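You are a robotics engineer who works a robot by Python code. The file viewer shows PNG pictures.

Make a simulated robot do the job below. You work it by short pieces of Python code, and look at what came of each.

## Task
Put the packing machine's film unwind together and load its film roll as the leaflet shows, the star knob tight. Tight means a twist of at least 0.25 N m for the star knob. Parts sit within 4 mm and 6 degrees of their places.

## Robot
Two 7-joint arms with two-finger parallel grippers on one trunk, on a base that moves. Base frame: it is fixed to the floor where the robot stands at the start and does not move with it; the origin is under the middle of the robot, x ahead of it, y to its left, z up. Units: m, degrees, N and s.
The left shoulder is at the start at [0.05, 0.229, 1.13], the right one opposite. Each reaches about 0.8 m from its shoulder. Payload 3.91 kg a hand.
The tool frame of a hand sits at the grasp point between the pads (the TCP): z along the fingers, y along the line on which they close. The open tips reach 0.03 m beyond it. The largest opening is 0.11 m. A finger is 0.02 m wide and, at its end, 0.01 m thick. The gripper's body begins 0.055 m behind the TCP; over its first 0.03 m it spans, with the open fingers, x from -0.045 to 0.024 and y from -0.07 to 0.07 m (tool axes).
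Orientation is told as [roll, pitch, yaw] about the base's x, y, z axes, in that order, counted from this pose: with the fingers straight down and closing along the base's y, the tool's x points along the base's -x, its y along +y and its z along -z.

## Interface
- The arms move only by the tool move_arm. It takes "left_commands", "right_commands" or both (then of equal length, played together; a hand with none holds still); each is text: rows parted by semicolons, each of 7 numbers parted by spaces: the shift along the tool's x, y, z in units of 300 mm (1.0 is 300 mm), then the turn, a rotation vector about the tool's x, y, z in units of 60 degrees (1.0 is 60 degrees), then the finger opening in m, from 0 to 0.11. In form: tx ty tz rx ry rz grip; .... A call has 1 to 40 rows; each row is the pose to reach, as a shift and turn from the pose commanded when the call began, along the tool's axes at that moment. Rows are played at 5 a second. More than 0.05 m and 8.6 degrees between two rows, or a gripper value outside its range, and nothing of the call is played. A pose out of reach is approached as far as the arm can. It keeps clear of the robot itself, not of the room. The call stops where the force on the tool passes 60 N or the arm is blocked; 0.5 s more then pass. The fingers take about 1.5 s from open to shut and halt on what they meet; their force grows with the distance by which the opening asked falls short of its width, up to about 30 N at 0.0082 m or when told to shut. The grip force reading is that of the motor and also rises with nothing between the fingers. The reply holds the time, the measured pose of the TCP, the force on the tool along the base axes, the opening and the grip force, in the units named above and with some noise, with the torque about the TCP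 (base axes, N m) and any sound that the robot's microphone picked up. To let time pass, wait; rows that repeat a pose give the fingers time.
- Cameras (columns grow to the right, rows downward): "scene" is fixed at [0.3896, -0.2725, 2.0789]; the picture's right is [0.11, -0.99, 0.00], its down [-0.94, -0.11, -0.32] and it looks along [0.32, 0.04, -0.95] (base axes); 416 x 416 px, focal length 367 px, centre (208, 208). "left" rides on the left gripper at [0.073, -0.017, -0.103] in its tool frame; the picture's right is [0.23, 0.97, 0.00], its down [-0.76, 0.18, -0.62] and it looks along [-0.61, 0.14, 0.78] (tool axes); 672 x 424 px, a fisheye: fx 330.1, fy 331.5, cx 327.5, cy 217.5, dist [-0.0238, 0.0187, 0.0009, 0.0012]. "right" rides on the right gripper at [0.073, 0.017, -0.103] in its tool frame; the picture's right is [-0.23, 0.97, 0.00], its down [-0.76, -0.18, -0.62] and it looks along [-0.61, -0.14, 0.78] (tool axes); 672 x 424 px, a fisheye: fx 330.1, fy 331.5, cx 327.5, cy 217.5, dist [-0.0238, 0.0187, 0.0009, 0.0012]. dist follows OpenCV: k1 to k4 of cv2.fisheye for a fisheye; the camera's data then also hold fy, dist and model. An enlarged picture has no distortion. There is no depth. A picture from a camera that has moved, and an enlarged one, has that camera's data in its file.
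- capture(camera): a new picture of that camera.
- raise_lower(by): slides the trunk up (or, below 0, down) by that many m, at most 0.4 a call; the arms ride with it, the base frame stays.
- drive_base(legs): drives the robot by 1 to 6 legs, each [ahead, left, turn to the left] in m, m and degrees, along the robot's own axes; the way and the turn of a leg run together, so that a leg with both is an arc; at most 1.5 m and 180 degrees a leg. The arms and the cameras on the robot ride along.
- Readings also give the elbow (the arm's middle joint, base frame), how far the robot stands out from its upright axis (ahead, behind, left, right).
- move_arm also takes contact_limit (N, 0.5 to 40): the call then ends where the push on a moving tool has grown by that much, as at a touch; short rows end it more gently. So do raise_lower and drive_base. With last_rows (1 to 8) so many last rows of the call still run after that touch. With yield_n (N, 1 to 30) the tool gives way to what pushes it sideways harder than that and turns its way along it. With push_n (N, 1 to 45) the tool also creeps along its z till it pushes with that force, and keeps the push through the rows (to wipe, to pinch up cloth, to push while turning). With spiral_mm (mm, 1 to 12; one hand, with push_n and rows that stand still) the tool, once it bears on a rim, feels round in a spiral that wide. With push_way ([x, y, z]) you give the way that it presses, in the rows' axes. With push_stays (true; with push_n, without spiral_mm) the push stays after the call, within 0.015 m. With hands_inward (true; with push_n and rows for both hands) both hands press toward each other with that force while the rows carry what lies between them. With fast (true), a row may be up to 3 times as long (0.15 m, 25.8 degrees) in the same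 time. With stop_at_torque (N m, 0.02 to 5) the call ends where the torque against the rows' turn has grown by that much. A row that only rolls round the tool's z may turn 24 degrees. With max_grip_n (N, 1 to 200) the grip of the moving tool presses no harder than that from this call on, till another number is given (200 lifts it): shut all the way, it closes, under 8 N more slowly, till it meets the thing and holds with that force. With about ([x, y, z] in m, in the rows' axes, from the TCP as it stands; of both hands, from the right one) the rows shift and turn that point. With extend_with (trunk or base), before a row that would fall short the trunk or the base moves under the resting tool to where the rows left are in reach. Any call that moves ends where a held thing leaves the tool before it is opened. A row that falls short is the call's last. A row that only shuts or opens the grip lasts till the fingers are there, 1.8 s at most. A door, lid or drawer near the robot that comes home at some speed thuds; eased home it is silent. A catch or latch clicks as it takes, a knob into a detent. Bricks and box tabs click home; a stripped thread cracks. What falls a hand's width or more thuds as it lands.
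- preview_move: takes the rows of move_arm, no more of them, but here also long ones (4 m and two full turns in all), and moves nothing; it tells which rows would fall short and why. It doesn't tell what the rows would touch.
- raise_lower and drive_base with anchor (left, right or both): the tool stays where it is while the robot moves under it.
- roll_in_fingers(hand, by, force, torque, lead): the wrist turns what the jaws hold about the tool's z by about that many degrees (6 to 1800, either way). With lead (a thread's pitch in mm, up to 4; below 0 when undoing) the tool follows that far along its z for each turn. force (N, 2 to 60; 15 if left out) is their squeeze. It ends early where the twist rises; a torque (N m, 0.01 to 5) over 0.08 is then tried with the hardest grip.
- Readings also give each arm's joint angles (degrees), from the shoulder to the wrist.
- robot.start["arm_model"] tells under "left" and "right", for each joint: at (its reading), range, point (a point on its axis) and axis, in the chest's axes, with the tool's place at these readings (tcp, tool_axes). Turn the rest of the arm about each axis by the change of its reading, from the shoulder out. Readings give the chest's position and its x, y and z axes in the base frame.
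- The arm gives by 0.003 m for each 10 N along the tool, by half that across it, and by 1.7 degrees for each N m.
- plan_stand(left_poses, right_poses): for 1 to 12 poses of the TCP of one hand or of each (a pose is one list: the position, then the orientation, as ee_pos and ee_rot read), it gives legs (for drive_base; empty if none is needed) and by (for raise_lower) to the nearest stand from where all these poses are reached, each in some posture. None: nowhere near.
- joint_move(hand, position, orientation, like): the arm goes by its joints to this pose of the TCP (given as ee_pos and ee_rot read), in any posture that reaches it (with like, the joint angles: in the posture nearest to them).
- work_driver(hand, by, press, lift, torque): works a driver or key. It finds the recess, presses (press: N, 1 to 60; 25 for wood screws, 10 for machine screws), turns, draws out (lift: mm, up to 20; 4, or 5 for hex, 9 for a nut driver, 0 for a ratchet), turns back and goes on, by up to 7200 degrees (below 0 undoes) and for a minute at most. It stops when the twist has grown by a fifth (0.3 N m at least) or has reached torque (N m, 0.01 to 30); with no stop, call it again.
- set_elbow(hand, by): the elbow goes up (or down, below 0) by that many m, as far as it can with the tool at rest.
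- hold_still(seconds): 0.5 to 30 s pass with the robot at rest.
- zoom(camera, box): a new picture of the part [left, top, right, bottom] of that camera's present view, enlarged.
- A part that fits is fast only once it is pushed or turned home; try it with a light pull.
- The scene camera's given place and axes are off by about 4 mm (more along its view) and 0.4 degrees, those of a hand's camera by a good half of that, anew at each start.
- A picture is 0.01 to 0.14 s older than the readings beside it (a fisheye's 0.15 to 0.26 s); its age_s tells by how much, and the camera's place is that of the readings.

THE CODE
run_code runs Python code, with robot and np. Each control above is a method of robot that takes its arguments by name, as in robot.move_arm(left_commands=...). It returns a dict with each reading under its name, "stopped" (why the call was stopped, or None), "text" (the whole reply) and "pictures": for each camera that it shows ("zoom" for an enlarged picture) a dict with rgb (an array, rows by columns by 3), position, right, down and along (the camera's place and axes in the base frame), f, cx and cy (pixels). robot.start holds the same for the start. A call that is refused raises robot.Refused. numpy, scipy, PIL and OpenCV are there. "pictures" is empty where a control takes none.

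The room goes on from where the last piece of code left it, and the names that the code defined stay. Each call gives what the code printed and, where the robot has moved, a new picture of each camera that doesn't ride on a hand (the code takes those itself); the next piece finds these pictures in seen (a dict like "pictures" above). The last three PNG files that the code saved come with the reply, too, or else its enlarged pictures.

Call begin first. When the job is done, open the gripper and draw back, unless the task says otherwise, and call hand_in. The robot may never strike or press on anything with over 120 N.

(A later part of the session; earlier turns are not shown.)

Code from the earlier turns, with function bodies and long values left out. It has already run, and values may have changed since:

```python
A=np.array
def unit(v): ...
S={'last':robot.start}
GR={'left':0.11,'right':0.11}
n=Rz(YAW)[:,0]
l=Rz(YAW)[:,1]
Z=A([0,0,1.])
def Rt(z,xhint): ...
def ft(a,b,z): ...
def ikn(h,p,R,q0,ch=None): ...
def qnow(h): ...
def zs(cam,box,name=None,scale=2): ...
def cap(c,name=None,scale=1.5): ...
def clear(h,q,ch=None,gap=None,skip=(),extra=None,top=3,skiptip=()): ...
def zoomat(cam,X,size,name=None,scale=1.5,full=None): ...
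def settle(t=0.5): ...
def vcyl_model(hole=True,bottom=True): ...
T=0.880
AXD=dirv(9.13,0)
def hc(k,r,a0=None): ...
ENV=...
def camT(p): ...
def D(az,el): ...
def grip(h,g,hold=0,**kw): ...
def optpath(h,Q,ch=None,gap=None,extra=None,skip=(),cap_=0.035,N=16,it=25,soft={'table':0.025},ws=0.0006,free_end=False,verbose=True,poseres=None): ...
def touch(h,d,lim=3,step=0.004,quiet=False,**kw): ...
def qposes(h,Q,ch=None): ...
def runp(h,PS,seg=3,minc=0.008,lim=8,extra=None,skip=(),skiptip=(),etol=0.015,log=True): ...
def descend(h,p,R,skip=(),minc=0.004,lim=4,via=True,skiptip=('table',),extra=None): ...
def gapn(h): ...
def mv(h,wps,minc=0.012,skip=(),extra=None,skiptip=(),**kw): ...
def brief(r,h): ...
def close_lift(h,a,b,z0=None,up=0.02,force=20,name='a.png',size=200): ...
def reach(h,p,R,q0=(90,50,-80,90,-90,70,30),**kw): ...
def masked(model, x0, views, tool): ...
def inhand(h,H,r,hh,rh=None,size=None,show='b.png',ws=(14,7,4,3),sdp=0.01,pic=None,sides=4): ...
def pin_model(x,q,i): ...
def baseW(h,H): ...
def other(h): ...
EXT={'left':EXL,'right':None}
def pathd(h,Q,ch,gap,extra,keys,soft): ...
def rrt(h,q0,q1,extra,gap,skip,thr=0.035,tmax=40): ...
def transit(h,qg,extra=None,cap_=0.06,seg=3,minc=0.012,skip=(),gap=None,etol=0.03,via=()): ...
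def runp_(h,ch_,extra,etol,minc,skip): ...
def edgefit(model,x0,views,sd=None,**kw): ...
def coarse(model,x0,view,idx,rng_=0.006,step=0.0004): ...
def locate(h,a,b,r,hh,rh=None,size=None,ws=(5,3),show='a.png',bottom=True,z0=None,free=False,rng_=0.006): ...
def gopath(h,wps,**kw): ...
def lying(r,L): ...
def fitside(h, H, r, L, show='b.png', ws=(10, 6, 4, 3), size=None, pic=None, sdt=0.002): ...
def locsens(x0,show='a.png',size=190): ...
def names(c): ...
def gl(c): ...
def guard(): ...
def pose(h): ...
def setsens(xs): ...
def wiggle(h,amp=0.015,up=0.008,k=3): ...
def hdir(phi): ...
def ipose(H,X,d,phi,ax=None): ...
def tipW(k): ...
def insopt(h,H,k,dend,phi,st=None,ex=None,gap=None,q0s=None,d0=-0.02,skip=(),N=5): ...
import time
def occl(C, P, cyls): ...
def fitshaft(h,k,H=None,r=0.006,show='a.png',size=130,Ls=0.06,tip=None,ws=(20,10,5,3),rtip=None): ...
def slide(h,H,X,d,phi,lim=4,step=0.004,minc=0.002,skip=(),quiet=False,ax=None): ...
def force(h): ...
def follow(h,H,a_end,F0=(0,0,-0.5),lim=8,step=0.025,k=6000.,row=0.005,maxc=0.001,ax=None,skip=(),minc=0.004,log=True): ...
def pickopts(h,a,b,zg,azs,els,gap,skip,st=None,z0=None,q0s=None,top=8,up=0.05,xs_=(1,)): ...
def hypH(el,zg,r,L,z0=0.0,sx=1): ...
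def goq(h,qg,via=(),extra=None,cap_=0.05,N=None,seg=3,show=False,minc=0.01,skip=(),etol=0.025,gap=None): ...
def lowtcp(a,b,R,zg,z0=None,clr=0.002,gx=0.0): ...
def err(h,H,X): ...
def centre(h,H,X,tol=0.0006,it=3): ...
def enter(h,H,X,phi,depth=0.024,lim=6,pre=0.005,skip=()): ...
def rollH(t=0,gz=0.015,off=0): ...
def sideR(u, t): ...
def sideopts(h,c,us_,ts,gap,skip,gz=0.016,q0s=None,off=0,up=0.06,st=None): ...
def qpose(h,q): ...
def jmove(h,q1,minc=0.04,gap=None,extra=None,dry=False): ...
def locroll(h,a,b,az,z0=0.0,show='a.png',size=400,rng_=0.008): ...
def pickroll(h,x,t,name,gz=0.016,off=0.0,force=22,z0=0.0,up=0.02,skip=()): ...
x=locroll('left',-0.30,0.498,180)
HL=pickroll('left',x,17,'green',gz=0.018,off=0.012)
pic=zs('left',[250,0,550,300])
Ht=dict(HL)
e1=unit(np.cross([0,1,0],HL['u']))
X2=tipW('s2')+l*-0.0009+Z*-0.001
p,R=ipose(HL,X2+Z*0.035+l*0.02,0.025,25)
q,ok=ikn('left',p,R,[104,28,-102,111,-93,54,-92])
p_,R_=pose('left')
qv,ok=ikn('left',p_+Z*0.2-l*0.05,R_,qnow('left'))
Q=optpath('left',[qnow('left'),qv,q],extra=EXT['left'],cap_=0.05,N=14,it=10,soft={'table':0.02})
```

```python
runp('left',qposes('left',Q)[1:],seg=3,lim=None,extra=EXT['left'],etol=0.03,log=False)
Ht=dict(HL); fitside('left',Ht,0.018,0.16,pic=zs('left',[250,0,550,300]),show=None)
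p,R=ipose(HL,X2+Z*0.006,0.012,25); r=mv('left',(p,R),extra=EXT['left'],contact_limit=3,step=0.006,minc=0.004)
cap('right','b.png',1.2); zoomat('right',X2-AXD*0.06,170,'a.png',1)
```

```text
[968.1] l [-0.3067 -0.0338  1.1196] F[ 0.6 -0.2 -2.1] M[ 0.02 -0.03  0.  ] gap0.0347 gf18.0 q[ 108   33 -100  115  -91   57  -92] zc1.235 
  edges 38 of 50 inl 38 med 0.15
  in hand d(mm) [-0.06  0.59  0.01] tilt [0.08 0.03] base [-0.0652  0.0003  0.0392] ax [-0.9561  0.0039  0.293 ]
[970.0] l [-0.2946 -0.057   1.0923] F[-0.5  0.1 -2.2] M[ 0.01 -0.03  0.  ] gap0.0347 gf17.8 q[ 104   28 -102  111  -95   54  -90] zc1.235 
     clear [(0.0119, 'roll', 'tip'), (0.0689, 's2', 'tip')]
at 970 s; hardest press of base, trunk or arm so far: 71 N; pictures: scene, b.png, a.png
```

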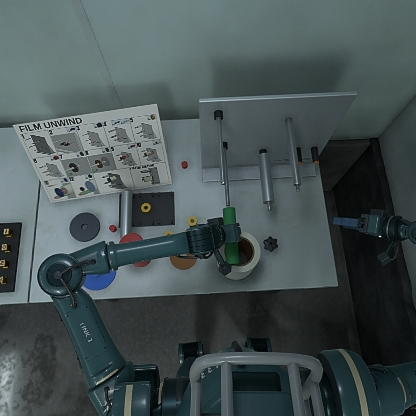

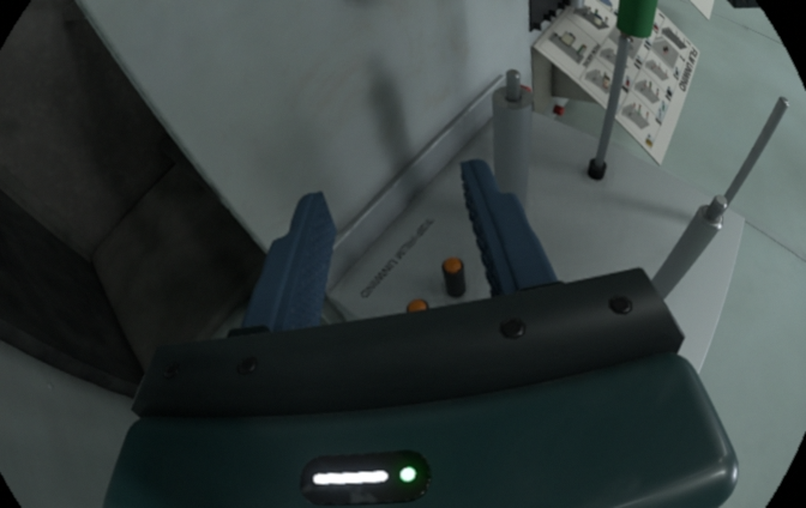

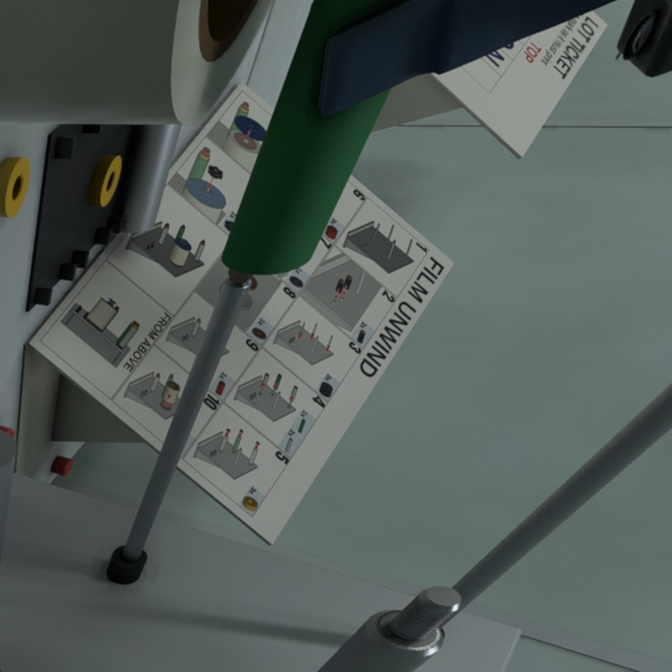

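```python
def enter(h,H,X,phi,depth=0.024,lim=6,pre=0.005,skip=(),far=0.02):
    p,R=ipose(H,X,far,phi); p1,_=ipose(H,X,pre,phi)
    r=mv(h,[(p,R),(p1,R)],quiet=True,minc=0.002,step=0.008,contact_limit=4,skiptip=('s1','s2','s3','main'),skip=skip)
    if r['stopped']: brief(r,h); raise RuntimeError('early touch')
    centre(h,H,X); F0=force(h)
    r=touch(h,AXD*(depth+pre),lim=lim,step=0.002); print('   ',err(h,H,X)); return r,F0
r,F0=enter('left',HL,X2,25,depth=0.02,far=0.011)
if not r['stopped']:
    r=follow('left',HL,-0.018,F0=(0,0,-1.9),lim=9,minc=0.003)
Ht=dict(HL); fitside('left',Ht,0.018,0.16,pic=zs('left',[250,0,550,300]),show=None); zoomat('right',X2+AXD*0.1,200,'a.png',1)
```

```text
centred [-5.1  0.5  0.2]
[974.5] l [-0.2613 -0.0559  1.0852] F[-1.  -0.3 -1.7] M[ 0.05 -0.01  0.02] gap0.0347 gf17.7 q[ 102   27 -102  104  -93   54  -97] zc1.234 
    [20.3 -0.2 -0.3]
   [-0.1609 -0.0633  1.0692] [-0.1 -1.4 -2.4] (0.035, 'roll', 'tip') mg 43.3  []
   [-0.1382 -0.0639  1.0692] [-1.4 -0.5 -0.5] (0.03, 's1', 'flange') mg 45.1  []
   [-0.1128 -0.0633  1.07  ] [-0.1 -0.5 -1.3] (0.0172, 's1', 'flange') mg 44.0  []
   [-0.0869 -0.0638  1.0706] [-0.4 -0.  -2.4] (0.0121, 's1', 'flange') mg 41.5  []
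   [-0.0625 -0.0641  1.0705] [-0.8  1.3 -2.4] (0.0118, 's1', 'flange') mg 38.4  []
   [-0.0367 -0.0645  1.0693] [ 0.5  0.3 -1.9] (0.0113, 's1', 'flange') mg 34.6  []
   [-0.0245 -0.0638  1.0706] [-4.4 -0.2 -3. ] (0.012, 's1', 'flange') mg 31.0 STOP []
[985.6] l [-0.0982 -0.056   1.0873] F[-4.4 -0.2 -3. ] M[ 0.05  0.08 -0.02] gap0.0347 gf18.3 q[  94    9  -95   52  -78   60 -136] zc1.234 STOP stopped in row 7 (left hand): the force on the tool changed by as much as was asked; the commanded p
  edges 41 of 50 inl 41 med 0.07
  in hand d(mm) [-0.03  0.75  0.03] tilt [-0.3  -0.07] base [-0.0654  0.0002  0.0388] ax [-0.9581  0.0022  0.2866]
at 986 s; hardest press of base, trunk or arm so far: 71 N; pictures: scene, a.png
```

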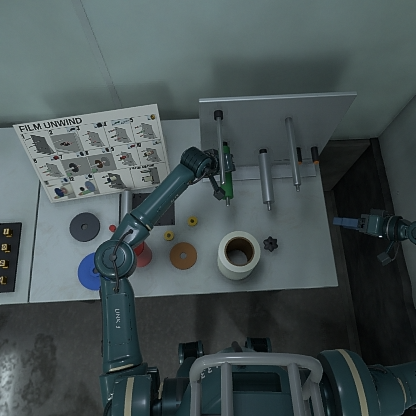

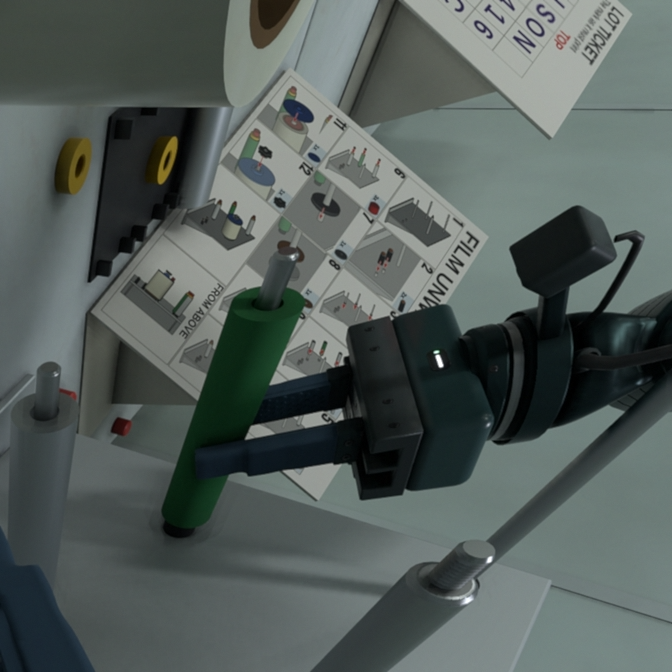

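```python
grip('left',0.064,hold=1); EXT['left']=None; ENV['rB']=hc('s2',0.018,-0.1835)
p_,R_=pose('left'); mv('left',[(p_+hdir(36)*0.04,R_),(p_+hdir(36)*0.04+l*0.07-n*0.02,R_)],quiet=True,minc=0.003,contact_limit=4,step=0.008)
print(clear('left',qnow('left')))
sideopts('left',(-0.166,0.266,T+0.0215),(180,),(0,5,10),0.055,('gray2','rack'),q0s=[[83,20,-109,52,-79,83,-8]])
for t in (5,10):
    for phi in (45,60,75): print('L s1',t,phi,insopt('left',rollH(t),'s1',0.1845,phi,gap=0.036,q0s=[[115,44,-92,119,-84,48,-87]]))
```

```text
[986.5] l [-0.0959 -0.0547  1.0875] F[-0.9 -0.6 -0.2] M[ 0.03 -0.    0.  ] gap0.0633 gf0.0 q[  94    9  -95   53  -78   60 -136] zc1.234 
CLEAR? {'ok': True, 'worst': (-0.0005, 's1', 'body'), 'margin': 33.3, 'q': array([  98.,   26.,  -94.,   68.,  -77.,   63., -137.])}
Traceback (most recent call last):
  File "code186", line 2, in <module>
    p_,R_=pose('left'); mv('left',[(p_+hdir(36)*0.04,R_),(p_+hdir(36)*0.04+l*0.07-n*0.02,R_)],quiet=True,minc=0.003,contact_limit=4,step=0.008)
                        ~~^^^^^^^^^^^^^^^^^^^^^^^^^^^^^^^^^^^^^^^^^^^^^^^^^^^^^^^^^^^^^^^^^^^^^^^^^^^^^^^^^^^^^^^^^^^^^^^^^^^^^^^^^^^^^^^^^^^^^
  File "code70", line 8, in mv
    if s['worst'][0]<minc: print('CLEAR?',s); raise RuntimeError('clearance')
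                                              ^^^^^^^^^^^^^^^^^^^^^^^^^^^^^^^
RuntimeError: clearance
at 987 s; hardest press of base, trunk or arm so far: 71 N; pictures: scene
```

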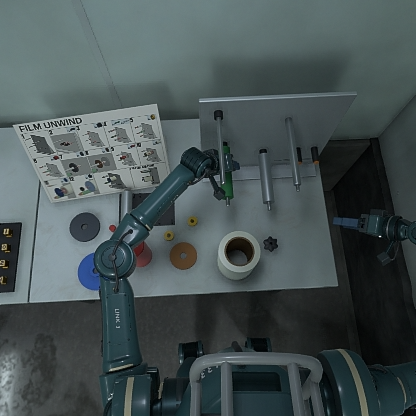

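```python
Xb=baseW('left',HL)
wps=[ipose(HL,Xb+hdir(ph)*d_,0,ph) for ph,d_ in ((35,0.003),(45,0.006),(55,0.012),(58,0.05))]
p_,R_=wps[-1]; wps.append((p_+l*0.06-n*0.02,R_))
mv('left',wps,minc=0.005,contact_limit=4,step=0.01)
sideopts('left',(-0.166,0.266,T+0.0215),(180,),(0,5,10),0.055,('gray2','rack'),q0s=[[83,20,-109,52,-79,83,-8]])
for t in (5,10):
    for phi in (45,60,75): print('L s1',t,phi,insopt('left',rollH(t),'s1',0.1845,phi,gap=0.036,q0s=[[115,44,-92,119,-84,48,-87]]))
```

```text
[993.1] l [-0.1176  0.0537  1.107 ] F[0.1 0.1 1.2] M[ 0.01 -0.    0.02] gap0.0633 gf0.0 q[  77   36  -72   70  -60   51 -153] zc1.234 
     clear [(0.0689, 'rB', 'tip'), (0.0809, 's2', 'tip')]
   180 0 (0.038, (0.0132, 'y3', 'tip'), 38, array([  86,   37, -109,   60,  -82,   70,   22]))
   180 5 (0.038, (0.0135, 'y3', 'tip'), 34, array([  85,   33, -108,   52,  -78,   75,   17]))
   180 10 (0.039, (0.0137, 'y3', 'tip'), 28, array([  83,   28, -108,   42,  -76,   81,   12]))
L s1 5 45 (0.08, (0.0699, 'spA', 'tip'), (0.0619, 's1', 'body'), 20, array([ 110,   40,  -87,  104,  -57,   58, -114]), array([ 103,    8,  -85,   32,  -51,   80, -152]))
L s1 5 60 (0.077, (0.07, 'spA', 'tip'), (0.0619, 's1', 'body'), 18, array([ 101,   46,  -83,  109,  -53,   45, -121]), array([  97,   15,  -78,   42,  -45,   71, -154]))
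L s1 5 75 (0.069, (0.0699, 'spA', 'tip'), (0.0619, 's1', 'body'), 13, array([  88,   50,  -76,  112,  -46,   35, -132]), array([  88,   19,  -70,   47,  -39,   65, -159]))
L s1 10 45 (0.087, (0.0688, 'spA', 'tip'), (0.0592, 's1', 'body'), 26, array([ 112,   41,  -89,  108,  -63,   54, -109]), array([ 103,   13,  -85,   44,  -55,   72, -146]))
L s1 10 60 (0.085, (0.0688, 'spA', 'tip'), (0.0592, 's1', 'body'), 23, array([ 104,   47,  -86,  113,  -60,   41, -114]), array([  96,   19,  -78,   51,  -48,   63, -149]))
L s1 10 75 (0.076, (0.0688, 'spA', 'tip'), (0.0592, 's1', 'body'), 17, array([  91,   51,  -80,  116,  -53,   29, -125]), array([  87,   22,  -70,   55,  -42,   57, -155]))
at 993 s; hardest press of base, trunk or arm so far: 71 N; pictures: scene
```

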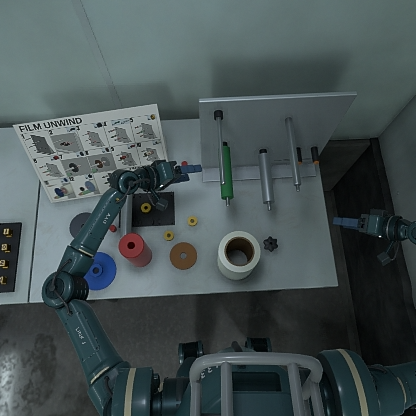

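```python
GR['left']=0.054
R=sideR(D(180,0),9); p=ft(-0.166,0.266,T+0.0215)-R[:,2]*0.017
q,ok,mg,cl=reach('left',p+Z*0.07,R,[85,30,-108,46,-78,78,14],gap=0.054); print(q.round(),ok,mg,cl, qnow('left').round())
goq('left',q,gap=0.064)
cap('left','b.png',1.2); x=locroll('left',-0.166,0.266,180,z0=0.0035)
```

```text
[  91.   32. -107.   50.  -76.   87.   16.] True 28 (0.0447, 'gray2', 'tip') [  77.   36.  -72.   70.  -60.   51. -153.]
  path 13 worst 0.046 gray2 tip 12
[1001.5] l [-0.1638  0.2654  0.9876] F[-0.6  0.5  0.1] M[ 0.02 -0.02 -0.02] gap0.0545 gf0.0 q[  96   30 -119   51  -66   83   15] zc1.230 
  edges 57 of 80 inl 52 med 0.18
[-0.165   0.2674  1.7939  0.018   0.16    0.0035]
at 1002 s; hardest press of base, trunk or arm so far: 71 N; pictures: scene, b.png, a.png
```

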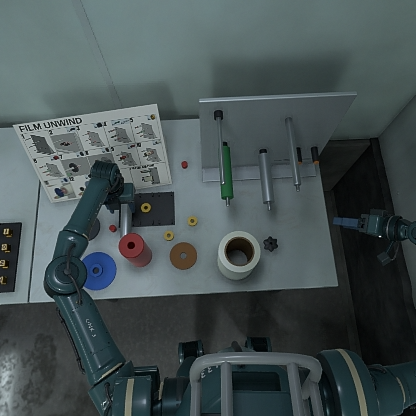

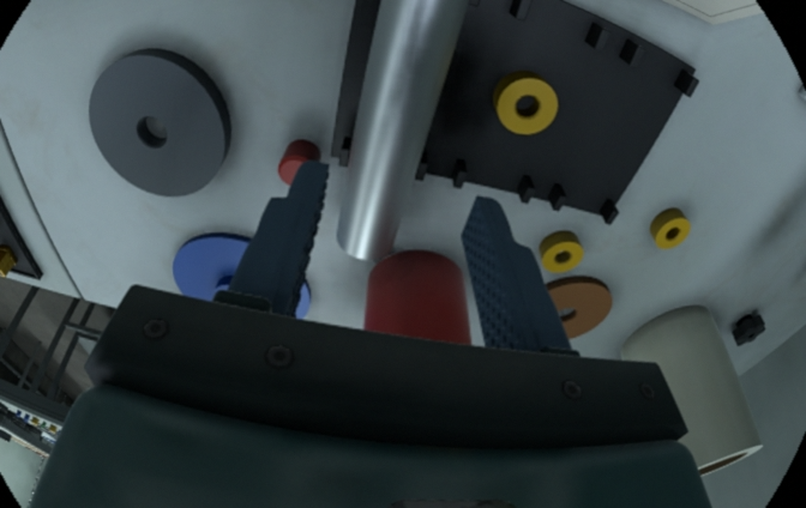

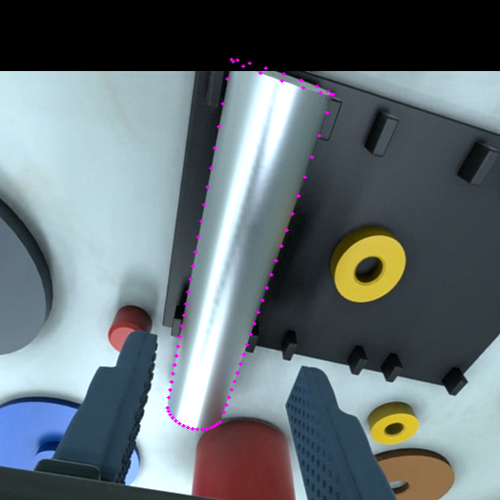

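```python
HL=pickroll('left',x,9,'gray2',gz=0.017,z0=0.0035,up=0.03,skip=('rack',)); print(HL['base'],HL['ax'])
Ht=dict(HL); fitside('left',Ht,0.018,0.16,pic=zs('left',[250,0,550,300]),show=None,ws=(14,8,5,3))
settle(3); Ht=dict(HL); fitside('left',Ht,0.018,0.16,pic=zs('left',[250,0,550,300]),ws=(14,8,5,3));
```

```text
[1005.4] l [-0.162   0.2666  0.919 ] F[0.9 0.5 0. ] M[0.01 0.02 0.02] gap0.0545 gf0.2 q[  88   27 -119   43  -67   78   11] zc1.230 
     clear [(0.0139, 'y3', 'tip'), (0.0222, 'cap1', 'tip')]
[1007.4] l [-0.1619  0.2669  0.9195] F[-0.1  0.  -0.8] M[-0.01  0.03  0.01] gap0.0345 gf17.9 q[  88   27 -119   43  -67   78   11] zc1.230 
[1010.5] l [-0.1613  0.2658  0.9494] F[-0.4  0.3 -2.6] M[ 0.    0.   -0.06] gap0.0346 gf18.2 q[  91   28 -118   46  -67   80   12] zc1.230 
  gap 0.0345 -> 0.0346 loc [-0.0001 -0.0005  0.0183]
[-0.079   0.      0.0313] [-0.9866  0.      0.1633]
  edges 40 of 44 inl 40 med 0.12
  in hand d(mm) [-0.1   3.99 -0.05] tilt [0.1  0.06] base [-0.0782  0.      0.0354] ax [-0.9863  0.001   0.1651]
  edges 43 of 44 inl 43 med 0.1
  in hand d(mm) [-0.11  3.94 -0.05] tilt [0.09 0.05] base [-0.0783  0.      0.0353] ax [-0.9863  0.001   0.1648]
at 1014 s; hardest press of base, trunk or arm so far: 71 N; pictures: scene, a.png, b.png
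```

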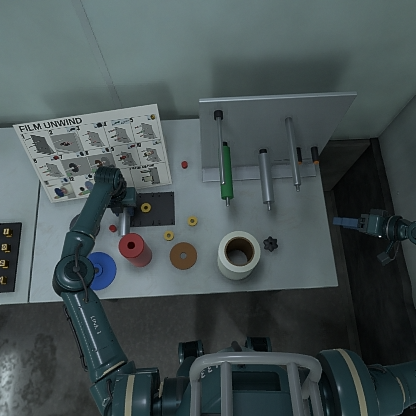

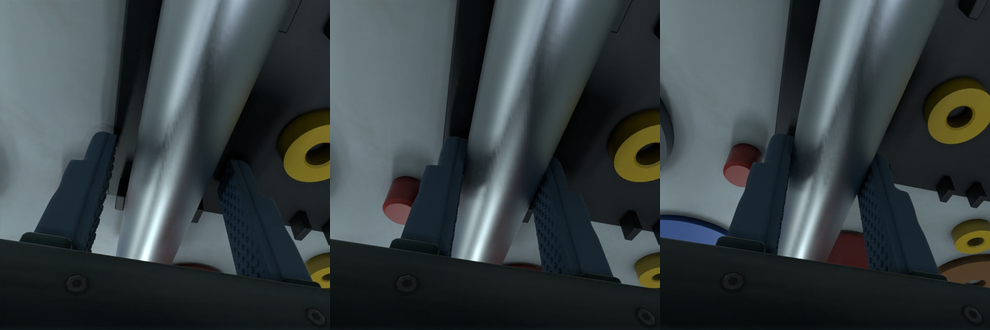

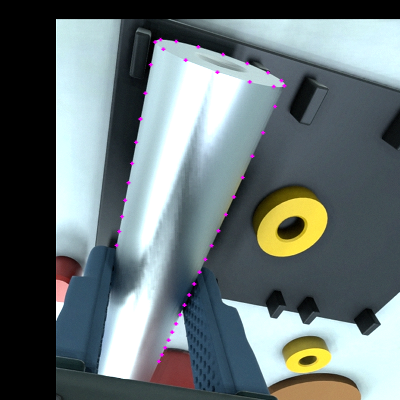

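```python
wiggle('left',amp=-0.008,up=0.012,k=2)
Ht2=dict(HL); fitside('left',Ht2,0.018,0.16,pic=zs('left',[250,0,550,300]),ws=(14,8,5,3),show=None)
e1=unit(np.cross([0,1,0],HL['u'])); HL['base']=Ht2['base']-e1*0.0007; HL['ax']=Ht2['ax']; HL['loc']=HL['base']-HL['ax']*0.08; HL['u']=HL['ax']
EXT['left']=([HL['base']-HL['ax']*d_ for d_ in np.linspace(0.012,0.148,12)],0.02)
X1=tipW('s1')+l*-0.0014+Z*-0.001
p,R=ipose(HL,X1+l*0.02,0.035,50); q,ok=ikn('left',p,R,[110,42,-89,110,-63,52,-109]); print(q.round(),ok,clear('left',q,extra=EXT['left']))
p_,R_=pose('left'); qv,ok=ikn('left',p_+Z*0.17,R_,qnow('left')); print(qv.round(),ok)
Q=optpath('left',[qnow('left'),qv,q],extra=EXT['left'],cap_=0.05,N=14,it=10,soft={'table':0.02,'rack':0.03})
```

```text
[1015.6] l [-0.1611  0.266   0.9495] F[-0.5 -0.  -2.8] M[ 0.04 -0.03  0.  ] gap0.0346 gf17.5 q[  91   28 -119   45  -67   80   12] zc1.236 
  edges 40 of 44 inl 40 med 0.1
  in hand d(mm) [-0.1   3.97 -0.06] tilt [0.08 0.04] base [-0.0783 -0.      0.0353] ax [-0.9863  0.0007  0.1647]
[ 109.   48.  -86.  114.  -60.   51. -111.] True [(0.0288, 's1', 'held'), (0.1517, 'rB', 'held'), (0.1546, 's2', 'held')]
[ 108.   29. -117.   47.  -64.   97.   13.] True
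0 [-0.162  0.267  0.948] z [-0.2  0.  -1. ] x [ 1.  -0.  -0.2] [  91   28 -119   45  -67   80   12] 0.005 rack held
1 [-0.147  0.265  1.016] z [-0.1 -0.1 -1. ] x [ 1.  -0.2 -0. ] [  98   32 -116   51  -67   80    1] 0.025 rack held
2 [-0.142  0.256  1.065] z [ 0.  -0.1 -1. ] x [ 0.9 -0.4  0.1] [ 103   36 -113   57  -67   79   -9] 0.053 core held
3 [-0.145  0.242  1.101] z [ 0.1 -0.2 -1. ] x [ 0.8 -0.6  0.2] [ 106   38 -111   62  -66   78  -19] 0.063 core held
4 [-0.151  0.224  1.126] z [ 0.1 -0.2 -1. ] x [ 0.6 -0.8  0.3] [ 108   41 -109   67  -66   77  -29] 0.069 core held
5 [-0.161  0.204  1.143] z [ 0.2 -0.3 -0.9] x [ 0.4 -0.9  0.3] [ 110   43 -107   73  -65   75  -38] 0.075 core held
6 [-0.173  0.181  1.156] z [ 0.2 -0.3 -0.9] x [ 0.2 -0.9  0.4] [ 110   44 -105   78  -65   73  -48] 0.081 core held
7 [-0.187  0.157  1.165] z [ 0.2 -0.4 -0.9] x [-0.1 -0.9  0.4] [ 110   46 -103   83  -64   71  -57] 0.086 core held
8 [-0.203  0.132  1.173] z [ 0.2 -0.4 -0.9] x [-0.3 -0.9  0.4] [ 110   47 -101   88  -64   68  -66] 0.094 core held
9 [-0.222  0.105  1.183] z [ 0.2 -0.5 -0.8] x [-0.5 -0.8  0.4] [110  48 -98  94 -63  65 -75] 0.083 s1 held
10 [-0.242  0.078  1.194] z [ 0.2 -0.6 -0.8] x [-0.7 -0.7  0.3] [109  48 -96  99 -62  62 -84] 0.082 s1 held
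11 [-0.266  0.05   1.209] z [ 0.2 -0.6 -0.8] x [-0.8 -0.5  0.2] [109  49 -93 104 -62  59 -93] 0.074 s1 tip
12 [-0.293  0.021  1.228] z [ 0.2 -0.7 -0.7] x [-0.9 -0.3  0.1] [ 109   49  -90  109  -61   55 -102] 0.05 s1 held
13 [-0.326 -0.007  1.254] z [ 0.2 -0.8 -0.6] x [-1.  -0.1 -0.1] [ 109   48  -86  114  -60   51 -111] 0.026 s1 held
at 1017 s; hardest press of base, trunk or arm so far: 71 N; pictures: scene, 1444_zoom.png
```

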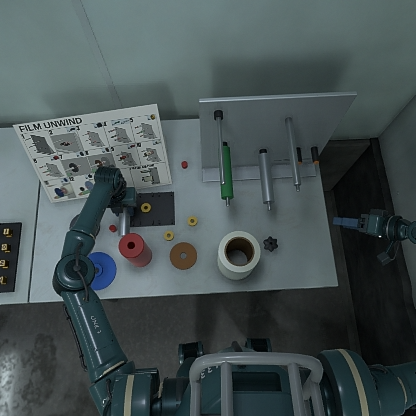

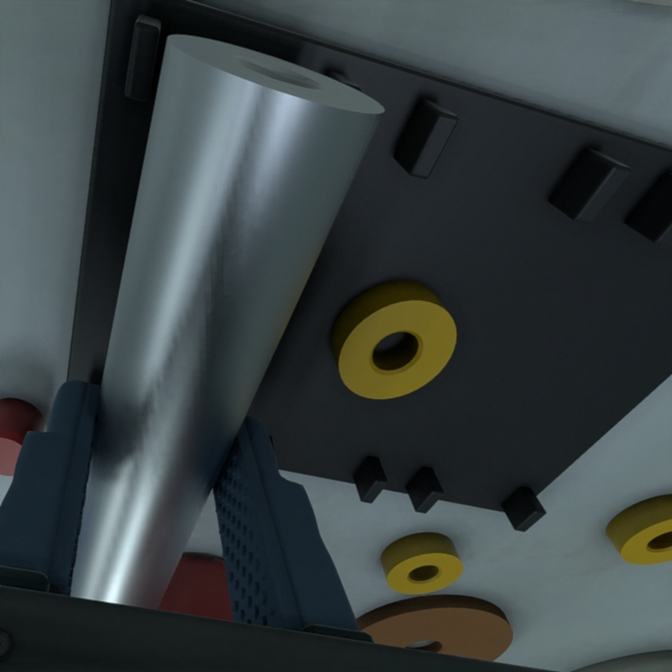

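```python
p_,R_=pose('left'); mv('left',(p_+Z*0.03+n*0.005,R_),quiet=True,step=0.01)
runp('left',qposes('left',Q)[1:],seg=3,lim=None,extra=EXT['left'],etol=0.03,log=False)
Ht=dict(HL); fitside('left',Ht,0.018,0.16,pic=zs('left',[250,0,550,300]),show=None)
r,F0=enter('left',HL,X1,50,depth=0.02)
if not r['stopped']:
    r=follow('left',HL,-0.018,F0=(0,0,-2.0),lim=9,minc=0.003)
Ht=dict(HL); fitside('left',Ht,0.018,0.16,pic=zs('left',[250,0,550,300]),show=None); cap('right','a.png',1.2)
```

```text
[1026.9] l [-0.3249 -0.007   1.2542] F[-0.9  0.  -1.7] M[-0.01 -0.02  0.03] gap0.0346 gf18.2 q[ 104   48  -79  113  -64   55 -109] zc1.234 
  edges 41 of 45 inl 38 med 0.1
  in hand d(mm) [ 0.04  0.71 -0.02] tilt [-0.15 -0.08] base [-0.0783 -0.0001  0.0351] ax [-0.9868 -0.0007  0.1621]
   centred [-4.3 -0.9  0. ]
[1034.1] l [-0.2882 -0.027   1.2536] F[-0.2  1.5 -2.3] M[0.03 0.08 0.06] gap0.0346 gf18.1 q[ 103   41  -80  105  -64   56 -112] zc1.236 STOP stopped in row 6 (left hand): the force on the tool changed by as much as was asked; the commanded p
    [ 2.4  0.2 -0.7]
  edges 38 of 45 inl 38 med 0.11
  in hand d(mm) [ 0.06  0.79 -0.01] tilt [-0.16 -0.1 ] base [-0.0783 -0.0001  0.0352] ax [-0.9868 -0.001   0.1619]
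at 1034 s; hardest press of base, trunk or arm so far: 71 N; pictures: scene, a.png
```

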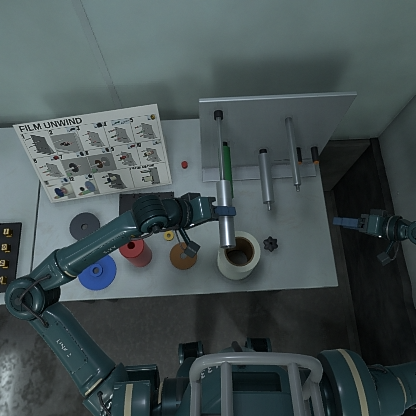

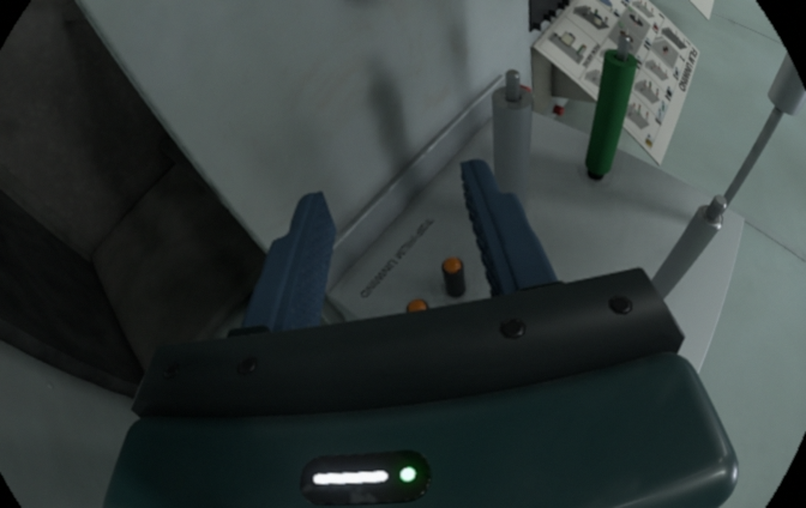

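```python
r=touch('left',l*0.001-Z*0.0004+AXD*0.003,lim=6,step=0.001); print(err('left',HL,X1))
r=touch('left',AXD*0.018,lim=6,step=0.002); print(err('left',HL,X1))
if not r['stopped']:
    r=follow('left',HL,-0.018,F0=(0,0,-2.0),lim=9,minc=0.003)
Ht=dict(HL); fitside('left',Ht,0.018,0.16,pic=zs('left',[250,0,550,300]),show=None); cap('right','a.png',1.2)
```

```text
[1035.3] l [-0.2866 -0.0255  1.255 ] F[ 1.3 -0.6 -3.4] M[ 0.04  0.13 -0.06] gap0.0346 gf18.3 q[ 102   41  -80  104  -64   56 -113] zc1.236 
[4.  1.1 1.3]
[1037.5] l [-0.2688 -0.0264  1.2529] F[-0.7  0.6 -1.5] M[0.05 0.01 0.03] gap0.0346 gf18.4 q[ 102   40  -80  100  -64   56 -116] zc1.236 
[21.9  0.4 -0.3]
   [-0.1589 -0.0432  1.2402] [ 0.   0.9 -1.5] (0.0749, 's1', 'plug') mg 46.9  []
   [-0.136  -0.0435  1.2399] [ 0.3  0.4 -2.9] (0.0715, 's1', 'body') mg 47.5  []
   [-0.1111 -0.043   1.2406] [ 0.8 -1.2 -3. ] (0.0662, 's1', 'body') mg 43.7  []
   [-0.0857 -0.0437  1.241 ] [ 0.2  0.5 -2.9] (0.0651, 's1', 'body') mg 39.2  []
   [-0.0607 -0.0437  1.2403] [-0.4 -0.  -3.7] (0.0648, 's1', 'body') mg 34.7  []
   [-0.0356 -0.043   1.2403] [ 0.3  0.5 -1.1] (0.0644, 's1', 'body') mg 29.4  []
   [-0.0235 -0.0438  1.2406] [-4.2  1.  -2.1] (0.0639, 'spA', 'tip') mg 24.8 STOP []
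[1049.1] l [-0.1064 -0.0267  1.2542] F[-4.2  1.  -2.1] M[0.08 0.1  0.04] gap0.0346 gf18.3 q[  99   15  -75   45  -59   73 -146] zc1.236 STOP stopped in row 6 (left hand): the force on the tool changed by as much as was asked; the commanded p
  edges 41 of 45 inl 39 med 0.1
  in hand d(mm) [0.03 0.78 0.  ] tilt [-0.34  0.04] base [-0.0783  0.0001  0.0349] ax [-0.9873  0.0014  0.1588]
at 1049 s; hardest press of base, trunk or arm so far: 71 N; pictures: scene, a.png
```

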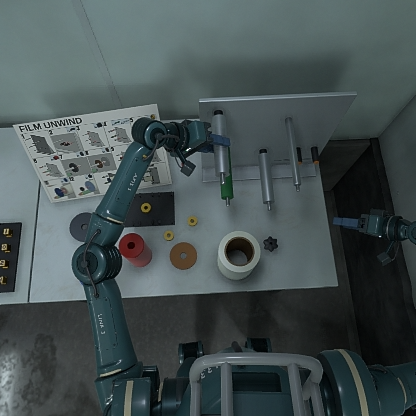

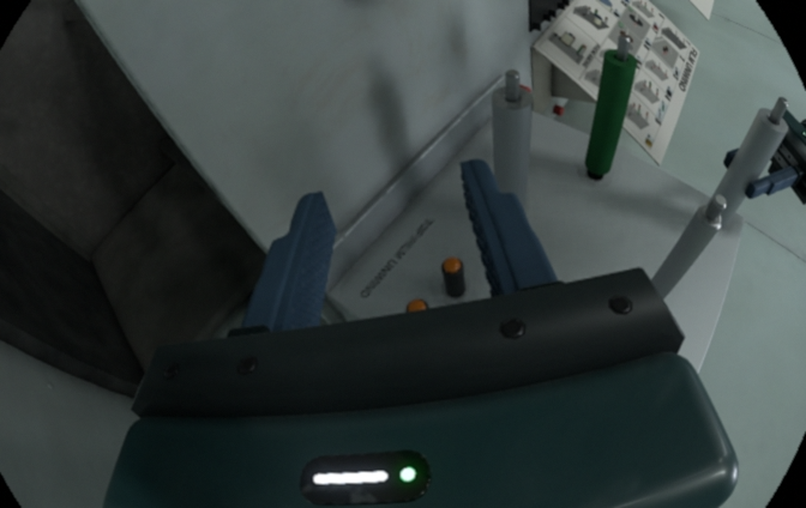

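```python
grip('left',0.056,hold=1); EXT['left']=None; ENV['rA']=hc('s1',0.018,-0.1835)
p_,R_=pose('left'); mv('left',[(p_+hdir(50)*0.045,R_),(p_+hdir(50)*0.045+l*0.07-n*0.04,R_)],quiet=True,minc=0.003,contact_limit=4,step=0.01)
def hypH(el,zg,r,L,sx=1,gx=0.0):
    R=Rt(D(0,el),sx*D(0,el+90)); p,gz=lowtcp(0,0,R,T+zg,gx=gx*sx,clr=0.0015); loc=R.T@(ft(0,0,T)-p); return dict(R=R,loc=loc,base=loc,ax=-R.T@Z,r=r,L=L)
def ipose(H,X,d,phi,ax=None):
    ax=AXD if ax is None else ax; ref=[0,0,-1] if abs(H['ax'][2])<0.985 else [1,0,0]
    R=Rt(ax,hdir(phi))@Rt(H['ax'],ref).T; return A(X)-ax*d-R@H['base'],R
t0=time.time()
for k,rk,phis in (('s1','rA',(0,45)),('s2','rB',(0,30)),('s3','rC',(-30,0))):
    for el,sx in ((-50,1),(-60,-1),(-90,1)):
        Hh=hypH(el,0.006,0.016,0.012,sx,-0.005*(90+el)/45)
        for phi in phis: print('L',k,el,sx,phi,insopt('left',Hh,k,0.0245,phi,gap=0.032,skip=(rk,),N=3,d0=-0.03))
print(time.time()-t0)
```

```text
[1051.3] l [-0.1065 -0.0267  1.254 ] F[0.  0.7 0.2] M[ 0.01 -0.03  0.01] gap0.0556 gf0.0 q[  98   15  -75   46  -59   73 -146] zc1.236 
L s1 -50 1 0 (0.081, (0.1424, 'rB', 'tip'), (0.0682, 's1', 'body'), 21, array([112,  18, -85, 110,  64, -94,  89]), array([111,  17, -87,  99,  61, -88,  82]))
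L s1 -50 1 45 (0.081, (0.1314, 'rB', 'tip'), (0.0682, 's1', 'body'), 20, array([  88,   33,  -66,  124, -132,   75,  -69]), array([  87,   32,  -67,  113, -131,   68,  -77]))
L s1 -60 -1 0 (0.087, (0.1417, 'rB', 'tip'), (0.0677, 's1', 'body'), 27, array([ 142,   11, -117,  116,   70,  -68,  -70]), array([ 138,   10, -120,  106,   68,  -63,  -76]))
L s1 -60 -1 45 (0.076, (0.1221, 'core', 'elbow'), (0.0677, 's1', 'body'), 17, array([ 82,  28, -64, 127,  32, -85, -66]), array([ 81,  28, -65, 116,  32, -76, -72]))
L s1 -90 1 0 None
L s1 -90 1 45 (0.08, (0.0781, 'core', 'elbow'), (0.0637, 's1', 'body'), 20, array([ 41,  -3, -50, 124, -36, -89, -97]), array([ 44,  -2, -46, 114, -32, -81, -95]))
L s2 -50 1 0 (0.067, (0.0292, 'roll', 'tip'), (0.0682, 's2', 'body'), 19, array([ 124,    1, -126,  113, -122,   65,  -56]), array([ 121,    1, -128,  102, -121,   59,  -64]))
L s2 -50 1 30 (0.073, (0.0297, 'roll', 'tip'), (0.0682, 's2', 'body'), 22, array([ 43,  16, -53, 122,  12, -87,  79]), array([ 47,  15, -51, 111,  15, -80,  76]))
L s2 -60 -1 0 (0.072, (0.0288, 'roll', 'tip'), (0.0677, 's2', 'body'), 22, array([ 108,    6, -117,  115, -141,   85,  121]), array([ 107,    7, -118,  106, -142,   77,  116]))
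L s2 -60 -1 30 (0.069, (0.0262, 'roll', 'finger'), (0.0677, 's2', 'body'), 22, array([ 68,  24, -84, 122,   8, -84, -68]), array([ 69,  24, -82, 112,  11, -75, -71]))
L s2 -90 1 0 (0.032, (-0.0155, 'roll', 'plug'), (0.0638, 's2', 'body'), 30, array([  27,    8,  -64,  112,  -53,  -75, -115]), array([  32,    7,  -60,  103,  -49,  -69, -113]))
L s2 -90 1 30 (0.033, (-0.0141, 'roll', 'plug'), (0.0638, 's2', 'body'), 26, array([ 20,   4, -58, 112, -56, -69, -90]), array([ 26,   3, -54, 103, -52, -64, -88]))
L s3 -50 1 -30 None
L s3 -50 1 0 None
L s3 -60 -1 -30 None
L s3 -60 -1 0 (0.016, (-0.0114, 'roll', 'body'), (0.0677, 's3', 'body'), 12, array([ 57, -11, -83,  87,  -5, -97, -98]), array([  60,  -11,  -80,   77,   -2,  -88, -100]))
L s3 -90 1 -30 (0.012, (-0.0151, 'roll', 'body'), (0.0638, 's3', 'body'), 11, array([  43,  -10,  -87,   80,  -48,  -87, -122]), array([  47,  -12,  -84,   70,  -45,  -79, -119]))
L s3 -90 1 0 (0.015, (-0.0117, 'roll', 'body'), (0.0638, 's3', 'body'), 11, array([ 41, -10, -85,  80, 131,  86,  87]), array([ 45, -12, -82,  70, 133,  78,  91]))
11.911807537078857
at 1057 s; hardest press of base, trunk or arm so far: 71 N; pictures: scene
```

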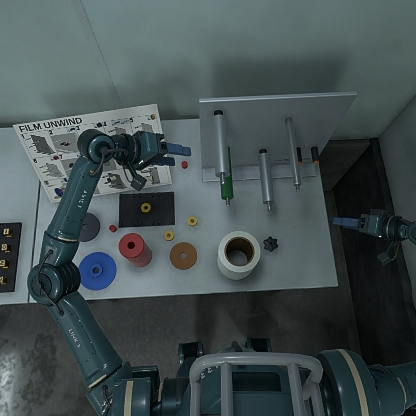

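```python
for el,sx in ((-50,1),(-60,1),(-60,-1),(-90,1)):
    Hh=hypH(el,0.006,0.016,0.012,sx,-0.005*(90+el)/45)
    for phi in (-45,-80): print('R s3',el,sx,phi,insopt('right',Hh,'s3',0.0245,phi,gap=0.032,skip=('rC',),N=3,d0=-0.03))
print('y2 right'); pickopts('right',-0.195,0.047,T+0.006,range(0,121,20),(-50,-60,-75),0.046,('y2',),top=5)
print('y1 left'); pickopts('left',-0.2402,0.1274,T+0.006,range(-140,41,30),(-50,-60),0.046,('y1',),top=4,xs_=(1,-1))
print('y3 left'); pickopts('left',-0.1417,0.2039,T+0.0095,range(-120,-19,20),(-50,-60),0.046,('y3','rack'),z0=T+0.0035,top=4);
```

```text
R s3 -50 1 -45 (0.062, (0.0282, 'roll', 'cam'), (0.0682, 's3', 'body'), 16, array([   4,   18,   -7,  128, -147,   64, -136]), array([  13,   17,   -9,  117, -146,   63, -138]))
R s3 -50 1 -80 (0.087, (0.0452, 'roll', 'cam'), (0.0682, 's3', 'body'), 25, array([  70,   65, -109,  119,  113,   30,   39]), array([  71,   60, -106,  108,  109,   25,   47]))
R s3 -60 1 -45 (0.041, (0.0089, 'roll', 'cam'), (0.0677, 's3', 'body'), 14, array([  7,  40, -28, 130,   9, -48,  82]), array([ 17,  37, -31, 119,  14, -46,  79]))
R s3 -60 1 -80 (0.055, (0.0183, 'roll', 'cam'), (0.0677, 's3', 'body'), 18, array([  73,   61, -116,  122,  -53,  -47, -154]), array([  75,   56, -114,  112,  -52,  -41, -149]))
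R s3 -60 -1 -45 (0.061, (0.029, 'roll', 'body'), (0.0677, 's3', 'body'), 14, array([  -3,    4,   -4,  130,   21,  -58, -144]), array([   6,    4,   -4,  119,   22,  -57, -145]))
R s3 -60 -1 -80 (0.082, (0.0447, 'roll', 'plug'), (0.0677, 's3', 'body'), 22, array([  -9,   16,   -5,  122,   47,  -30, -128]), array([   2,   16,   -7,  112,   49,  -31, -128]))
R s3 -90 1 -45 (0.033, (-0.011, 'roll', 'body'), (0.0638, 's3', 'body'), 23, array([  3,  28, -41, 121, 125,  51, 117]), array([ 12,  25, -40, 112, 130,  48, 117]))
R s3 -90 1 -80 (0.043, (-0.0015, 'roll', 'plug'), (0.0638, 's3', 'body'), 23, array([  8,  32, -46, 121, -54, -55, -24]), array([ 15,  29, -45, 112, -50, -51, -24]))
y2 right
   (0.042, 20, -75, 1, (0.0243, 'rack', 'tip'), 18, array([  69,   -5,  -84,   57,   58,  -74, -136]))
   (0.04, 0, -60, 1, (0.0228, 'roll', 'fore'), 17, array([  79,   -6, -106,   68,   53,  -68,  -92]))
   (0.039, 0, -60, 1, (0.0211, 'roll', 'fore'), 18, array([  77,   -5, -104,   68,   51,  -69,  -93]))
   (0.037, 0, -75, 1, (0.0228, 'rack', 'finger'), 14, array([  67,   -9,  -80,   53,   51,  -80, -117]))
   (0.037, 0, -75, 1, (0.0228, 'rack', 'finger'), 14, array([  67,   -9,  -80,   53,   51,  -80, -117]))
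y1 left
   (0.036, 40, -50, 1, (0.0162, 'rack', 'tip'), 20, array([  78,   27, -110,  102,   40,  -91,  -54]))
   (0.034, 40, -50, -1, (0.0162, 'rack', 'tip'), 18, array([  76,   28, -106,  102, -143,   93,  -56]))
   (0.031, 40, -60, -1, (0.0142, 'rack', 'tip'), 17, array([  66,   32,  -89,  101, -141,   93,  -70]))
   (0.03, 10, -50, 1, (0.0087, 'core', 'body'), 22, array([  24,   31,  -45,  113,    5,  -85, -121]))
y3 left
   (0.055, -80, -50, 1, (0.0455, 'leaf', 'tip'), 28, array([ 53,  30, -35,  44,  84, -83,  96]))
   (0.055, -80, -50, 1, (0.0455, 'leaf', 'tip'), 27, array([ 53,  29, -33,  44, -97,  84, -85]))
   (0.055, -60, -50, 1, (0.0383, 'core', 'body'), 40, array([  41,   35,  -29,   66, -103,   71,  -57]))
   (0.055, -60, -50, 1, (0.0383, 'core', 'body'), 30, array([  79,   47, -106,   66,  134,  -40,  112]))
at 1057 s; hardest press of base, trunk or arm so far: 71 N; pictures: none, as the robot has not moved
```

```python
def slantR(az,el,sx=1): return Rt(D(az,el),sx*D(az,el+90))
def hover(h,a,b,zg,R,q0,gap,z0=None,gx=0,up=0.05,via=(),skip=(),**kw):
    GR[h]=gap; p,gz=lowtcp(a,b,R,zg,z0=z0,gx=gx)
    q,ok,mg,cl=reach(h,p,R,q0,gap=gap,skip=skip,skiptip=('table',)); print('  grasp',q.round(),ok,mg,cl)
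    q,ok=ikn(h,p+Z*up,R,q); goq(h,q,via=via,**kw)
def pickv(h,name,x,r,hh,rh,R,zg,gx=0,z0=None,force=16,skip=(),up=0.02,clr=0.0015):
    z0=T if z0 is None else z0
    p,gz=lowtcp(x[0],x[1],R,z0+zg,z0=z0,gx=gx,clr=clr); descend(h,p,R,skip=(name,)+tuple(skip),minc=0.003)
    H=close_lift(h,x[0],x[1],z0=z0,up=up,force=force); del ENV[name]
    inhand(h,H,r,hh,rh=rh,sdp=0.02); H.update(L=hh,r=r); EXT[h]=([H['base']-H['ax']*hh/2],float(np.hypot(r,hh/2))); return H
R=slantR(-70,-50); hover('left',-0.1417,0.2039,T+0.0095,R,[60,35,-50,56,-90,72,-70],0.046,z0=T+0.0035,gx=-0.004,skip=('y3','rack'))
x=locate('left',-0.1417,0.2039,0.016,0.012,rh=0.0074,z0=T+0.0025,free=False); cap('left','b.png',1.2)
pic=S['pic']; qq=camT(pic)
for z_ in (0,0.001,0.002,0.003,0.004):
    x0=A([x[0],x[1],0.016,T+z_+0.012,T+z_,0.0074]); m=masked(vcyl_model(True,True),x0,[(pic,qq)],[(*pose('left'),gapn('left'))])
    print(z_,edgefit(m,x0,[(pic,qq)],sd=[.01,.01,0.001,0,0,.001],ws=(8,5,3),show=None))
```

```text
grasp [ 52.  38. -48.  56. -86.  70. -70.] True 45 (0.0438, 'cap1', 'plug')
  path 7 worst 0.035 rack tip 6
[1063.9] l [-0.1475  0.219   0.9656] F[ 0.8 -0.   0. ] M[ 0.02 -0.01  0.  ] gap0.0463 gf0.1 q[ 57  42 -51  63 -83  72 -64] zc1.234 
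  edges 52 of 74 inl 34 med 0.86
  located [-0.1411  0.2015  0.016   0.8945  0.8825  0.0075]
  edges 65 of 74 inl 63 med 0.06
0 [-0.1412  0.2009  0.0164  0.892   0.88    0.0075]
  edges 68 of 74 inl 66 med 0.08
0.001 [-0.1412  0.2011  0.0163  0.893   0.881   0.0075]
  edges 66 of 74 inl 64 med 0.06
0.002 [-0.1411  0.2012  0.0162  0.894   0.882   0.0075]
  edges 66 of 74 inl 64 med 0.06
0.003 [-0.1411  0.2014  0.0161  0.895   0.883   0.0074]
  edges 65 of 74 inl 63 med 0.07
0.004 [-0.1411  0.2016  0.016   0.896   0.884   0.0074]
at 1064 s; hardest press of base, trunk or arm so far: 71 N; pictures: scene, a.png, b.png
```

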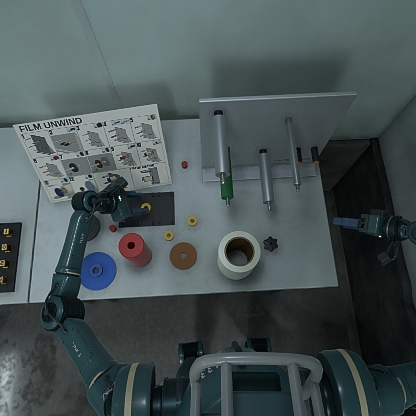

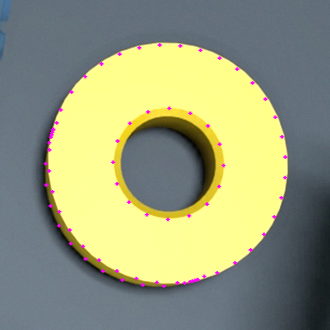

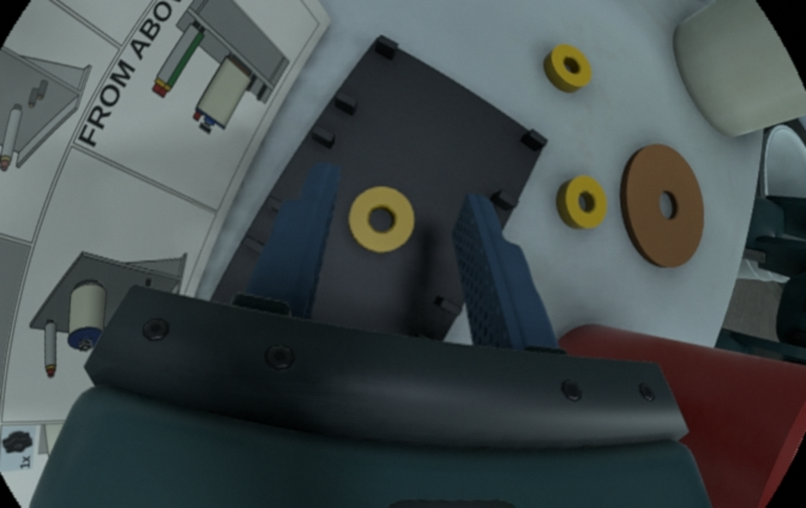

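```python
x=A([-0.1411,0.2014]); HL=pickv('left','y3',x,0.016,0.012,0.0074,R,0.006,gx=-0.0055,z0=T+0.0032,skip=('rack',),clr=0.001)
wiggle('left',amp=0.008,up=0.01,k=2); Ht=dict(HL); inhand('left',Ht,0.016,0.012,rh=0.0074,sdp=0.02,show=None)
for phi in (20,35,50): print(phi,insopt('left',HL,'s2',0.0245,phi,skip=('rB',),N=3,d0=-0.03,q0s=[[100,20,-110,115,-140,65,-55]]))
```

```text
[1067.4] l [-0.1447  0.2133  0.9131] F[1.1 0.  0.9] M[ 0.    0.02 -0.01] gap0.0463 gf0.0 q[ 54  38 -52  56 -83  68 -70] zc1.234 
     clear [(0.0457, 'leaf', 'tip'), (0.0458, 'cap1', 'plug')]
[1068.8] l [-0.1448  0.2133  0.9131] F[ 0.3 -1.  -0.5] M[-0.01  0.   -0.02] gap0.0293 gf14.6 q[ 54  38 -52  56 -83  68 -70] zc1.234 
[1071.5] l [-0.1456  0.2129  0.9331] F[ 0.1  0.5 -0.4] M[ 0.01 -0.02  0.01] gap0.0295 gf14.8 q[ 55  40 -51  59 -83  69 -67] zc1.234 
  gap 0.0295 -> 0.0295 loc [-0.0097  0.0006  0.0309]
  edges 68 of 74 inl 68 med 0.25
  in hand: base [-0.0088  0.      0.0307] was [-0.0097  0.0006  0.0309] tilt [-0.05  0.1 ]
[1073.4] l [-0.1458  0.2153  0.933 ] F[-0.3  1.   0.3] M[-0.04  0.01 -0.03] gap0.0294 gf14.2 q[ 55  39 -52  58 -83  69 -68] zc1.234 
  edges 68 of 74 inl 68 med 0.23
  in hand: base [-0.0088 -0.      0.0308] was [-0.0097  0.0006  0.0309] tilt [0.05 0.29]
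20 (0.074, (0.0314, 'roll', 'tip'), (0.0657, 's2', 'body'), 22, array([ 103,   20, -110,  119, -142,   70,  -55]), array([ 103,   19, -110,  108, -140,   62,  -61]))
35 (0.052, (0.0275, 'roll', 'finger'), (0.0657, 's2', 'body'), 10, array([  97,   27, -108,  122, -154,   63,  -45]), array([  97,   26, -108,  111, -151,   54,  -50]))
50 None
at 1074 s; hardest press of base, trunk or arm so far: 71 N; pictures: scene, a.png, b.png
```

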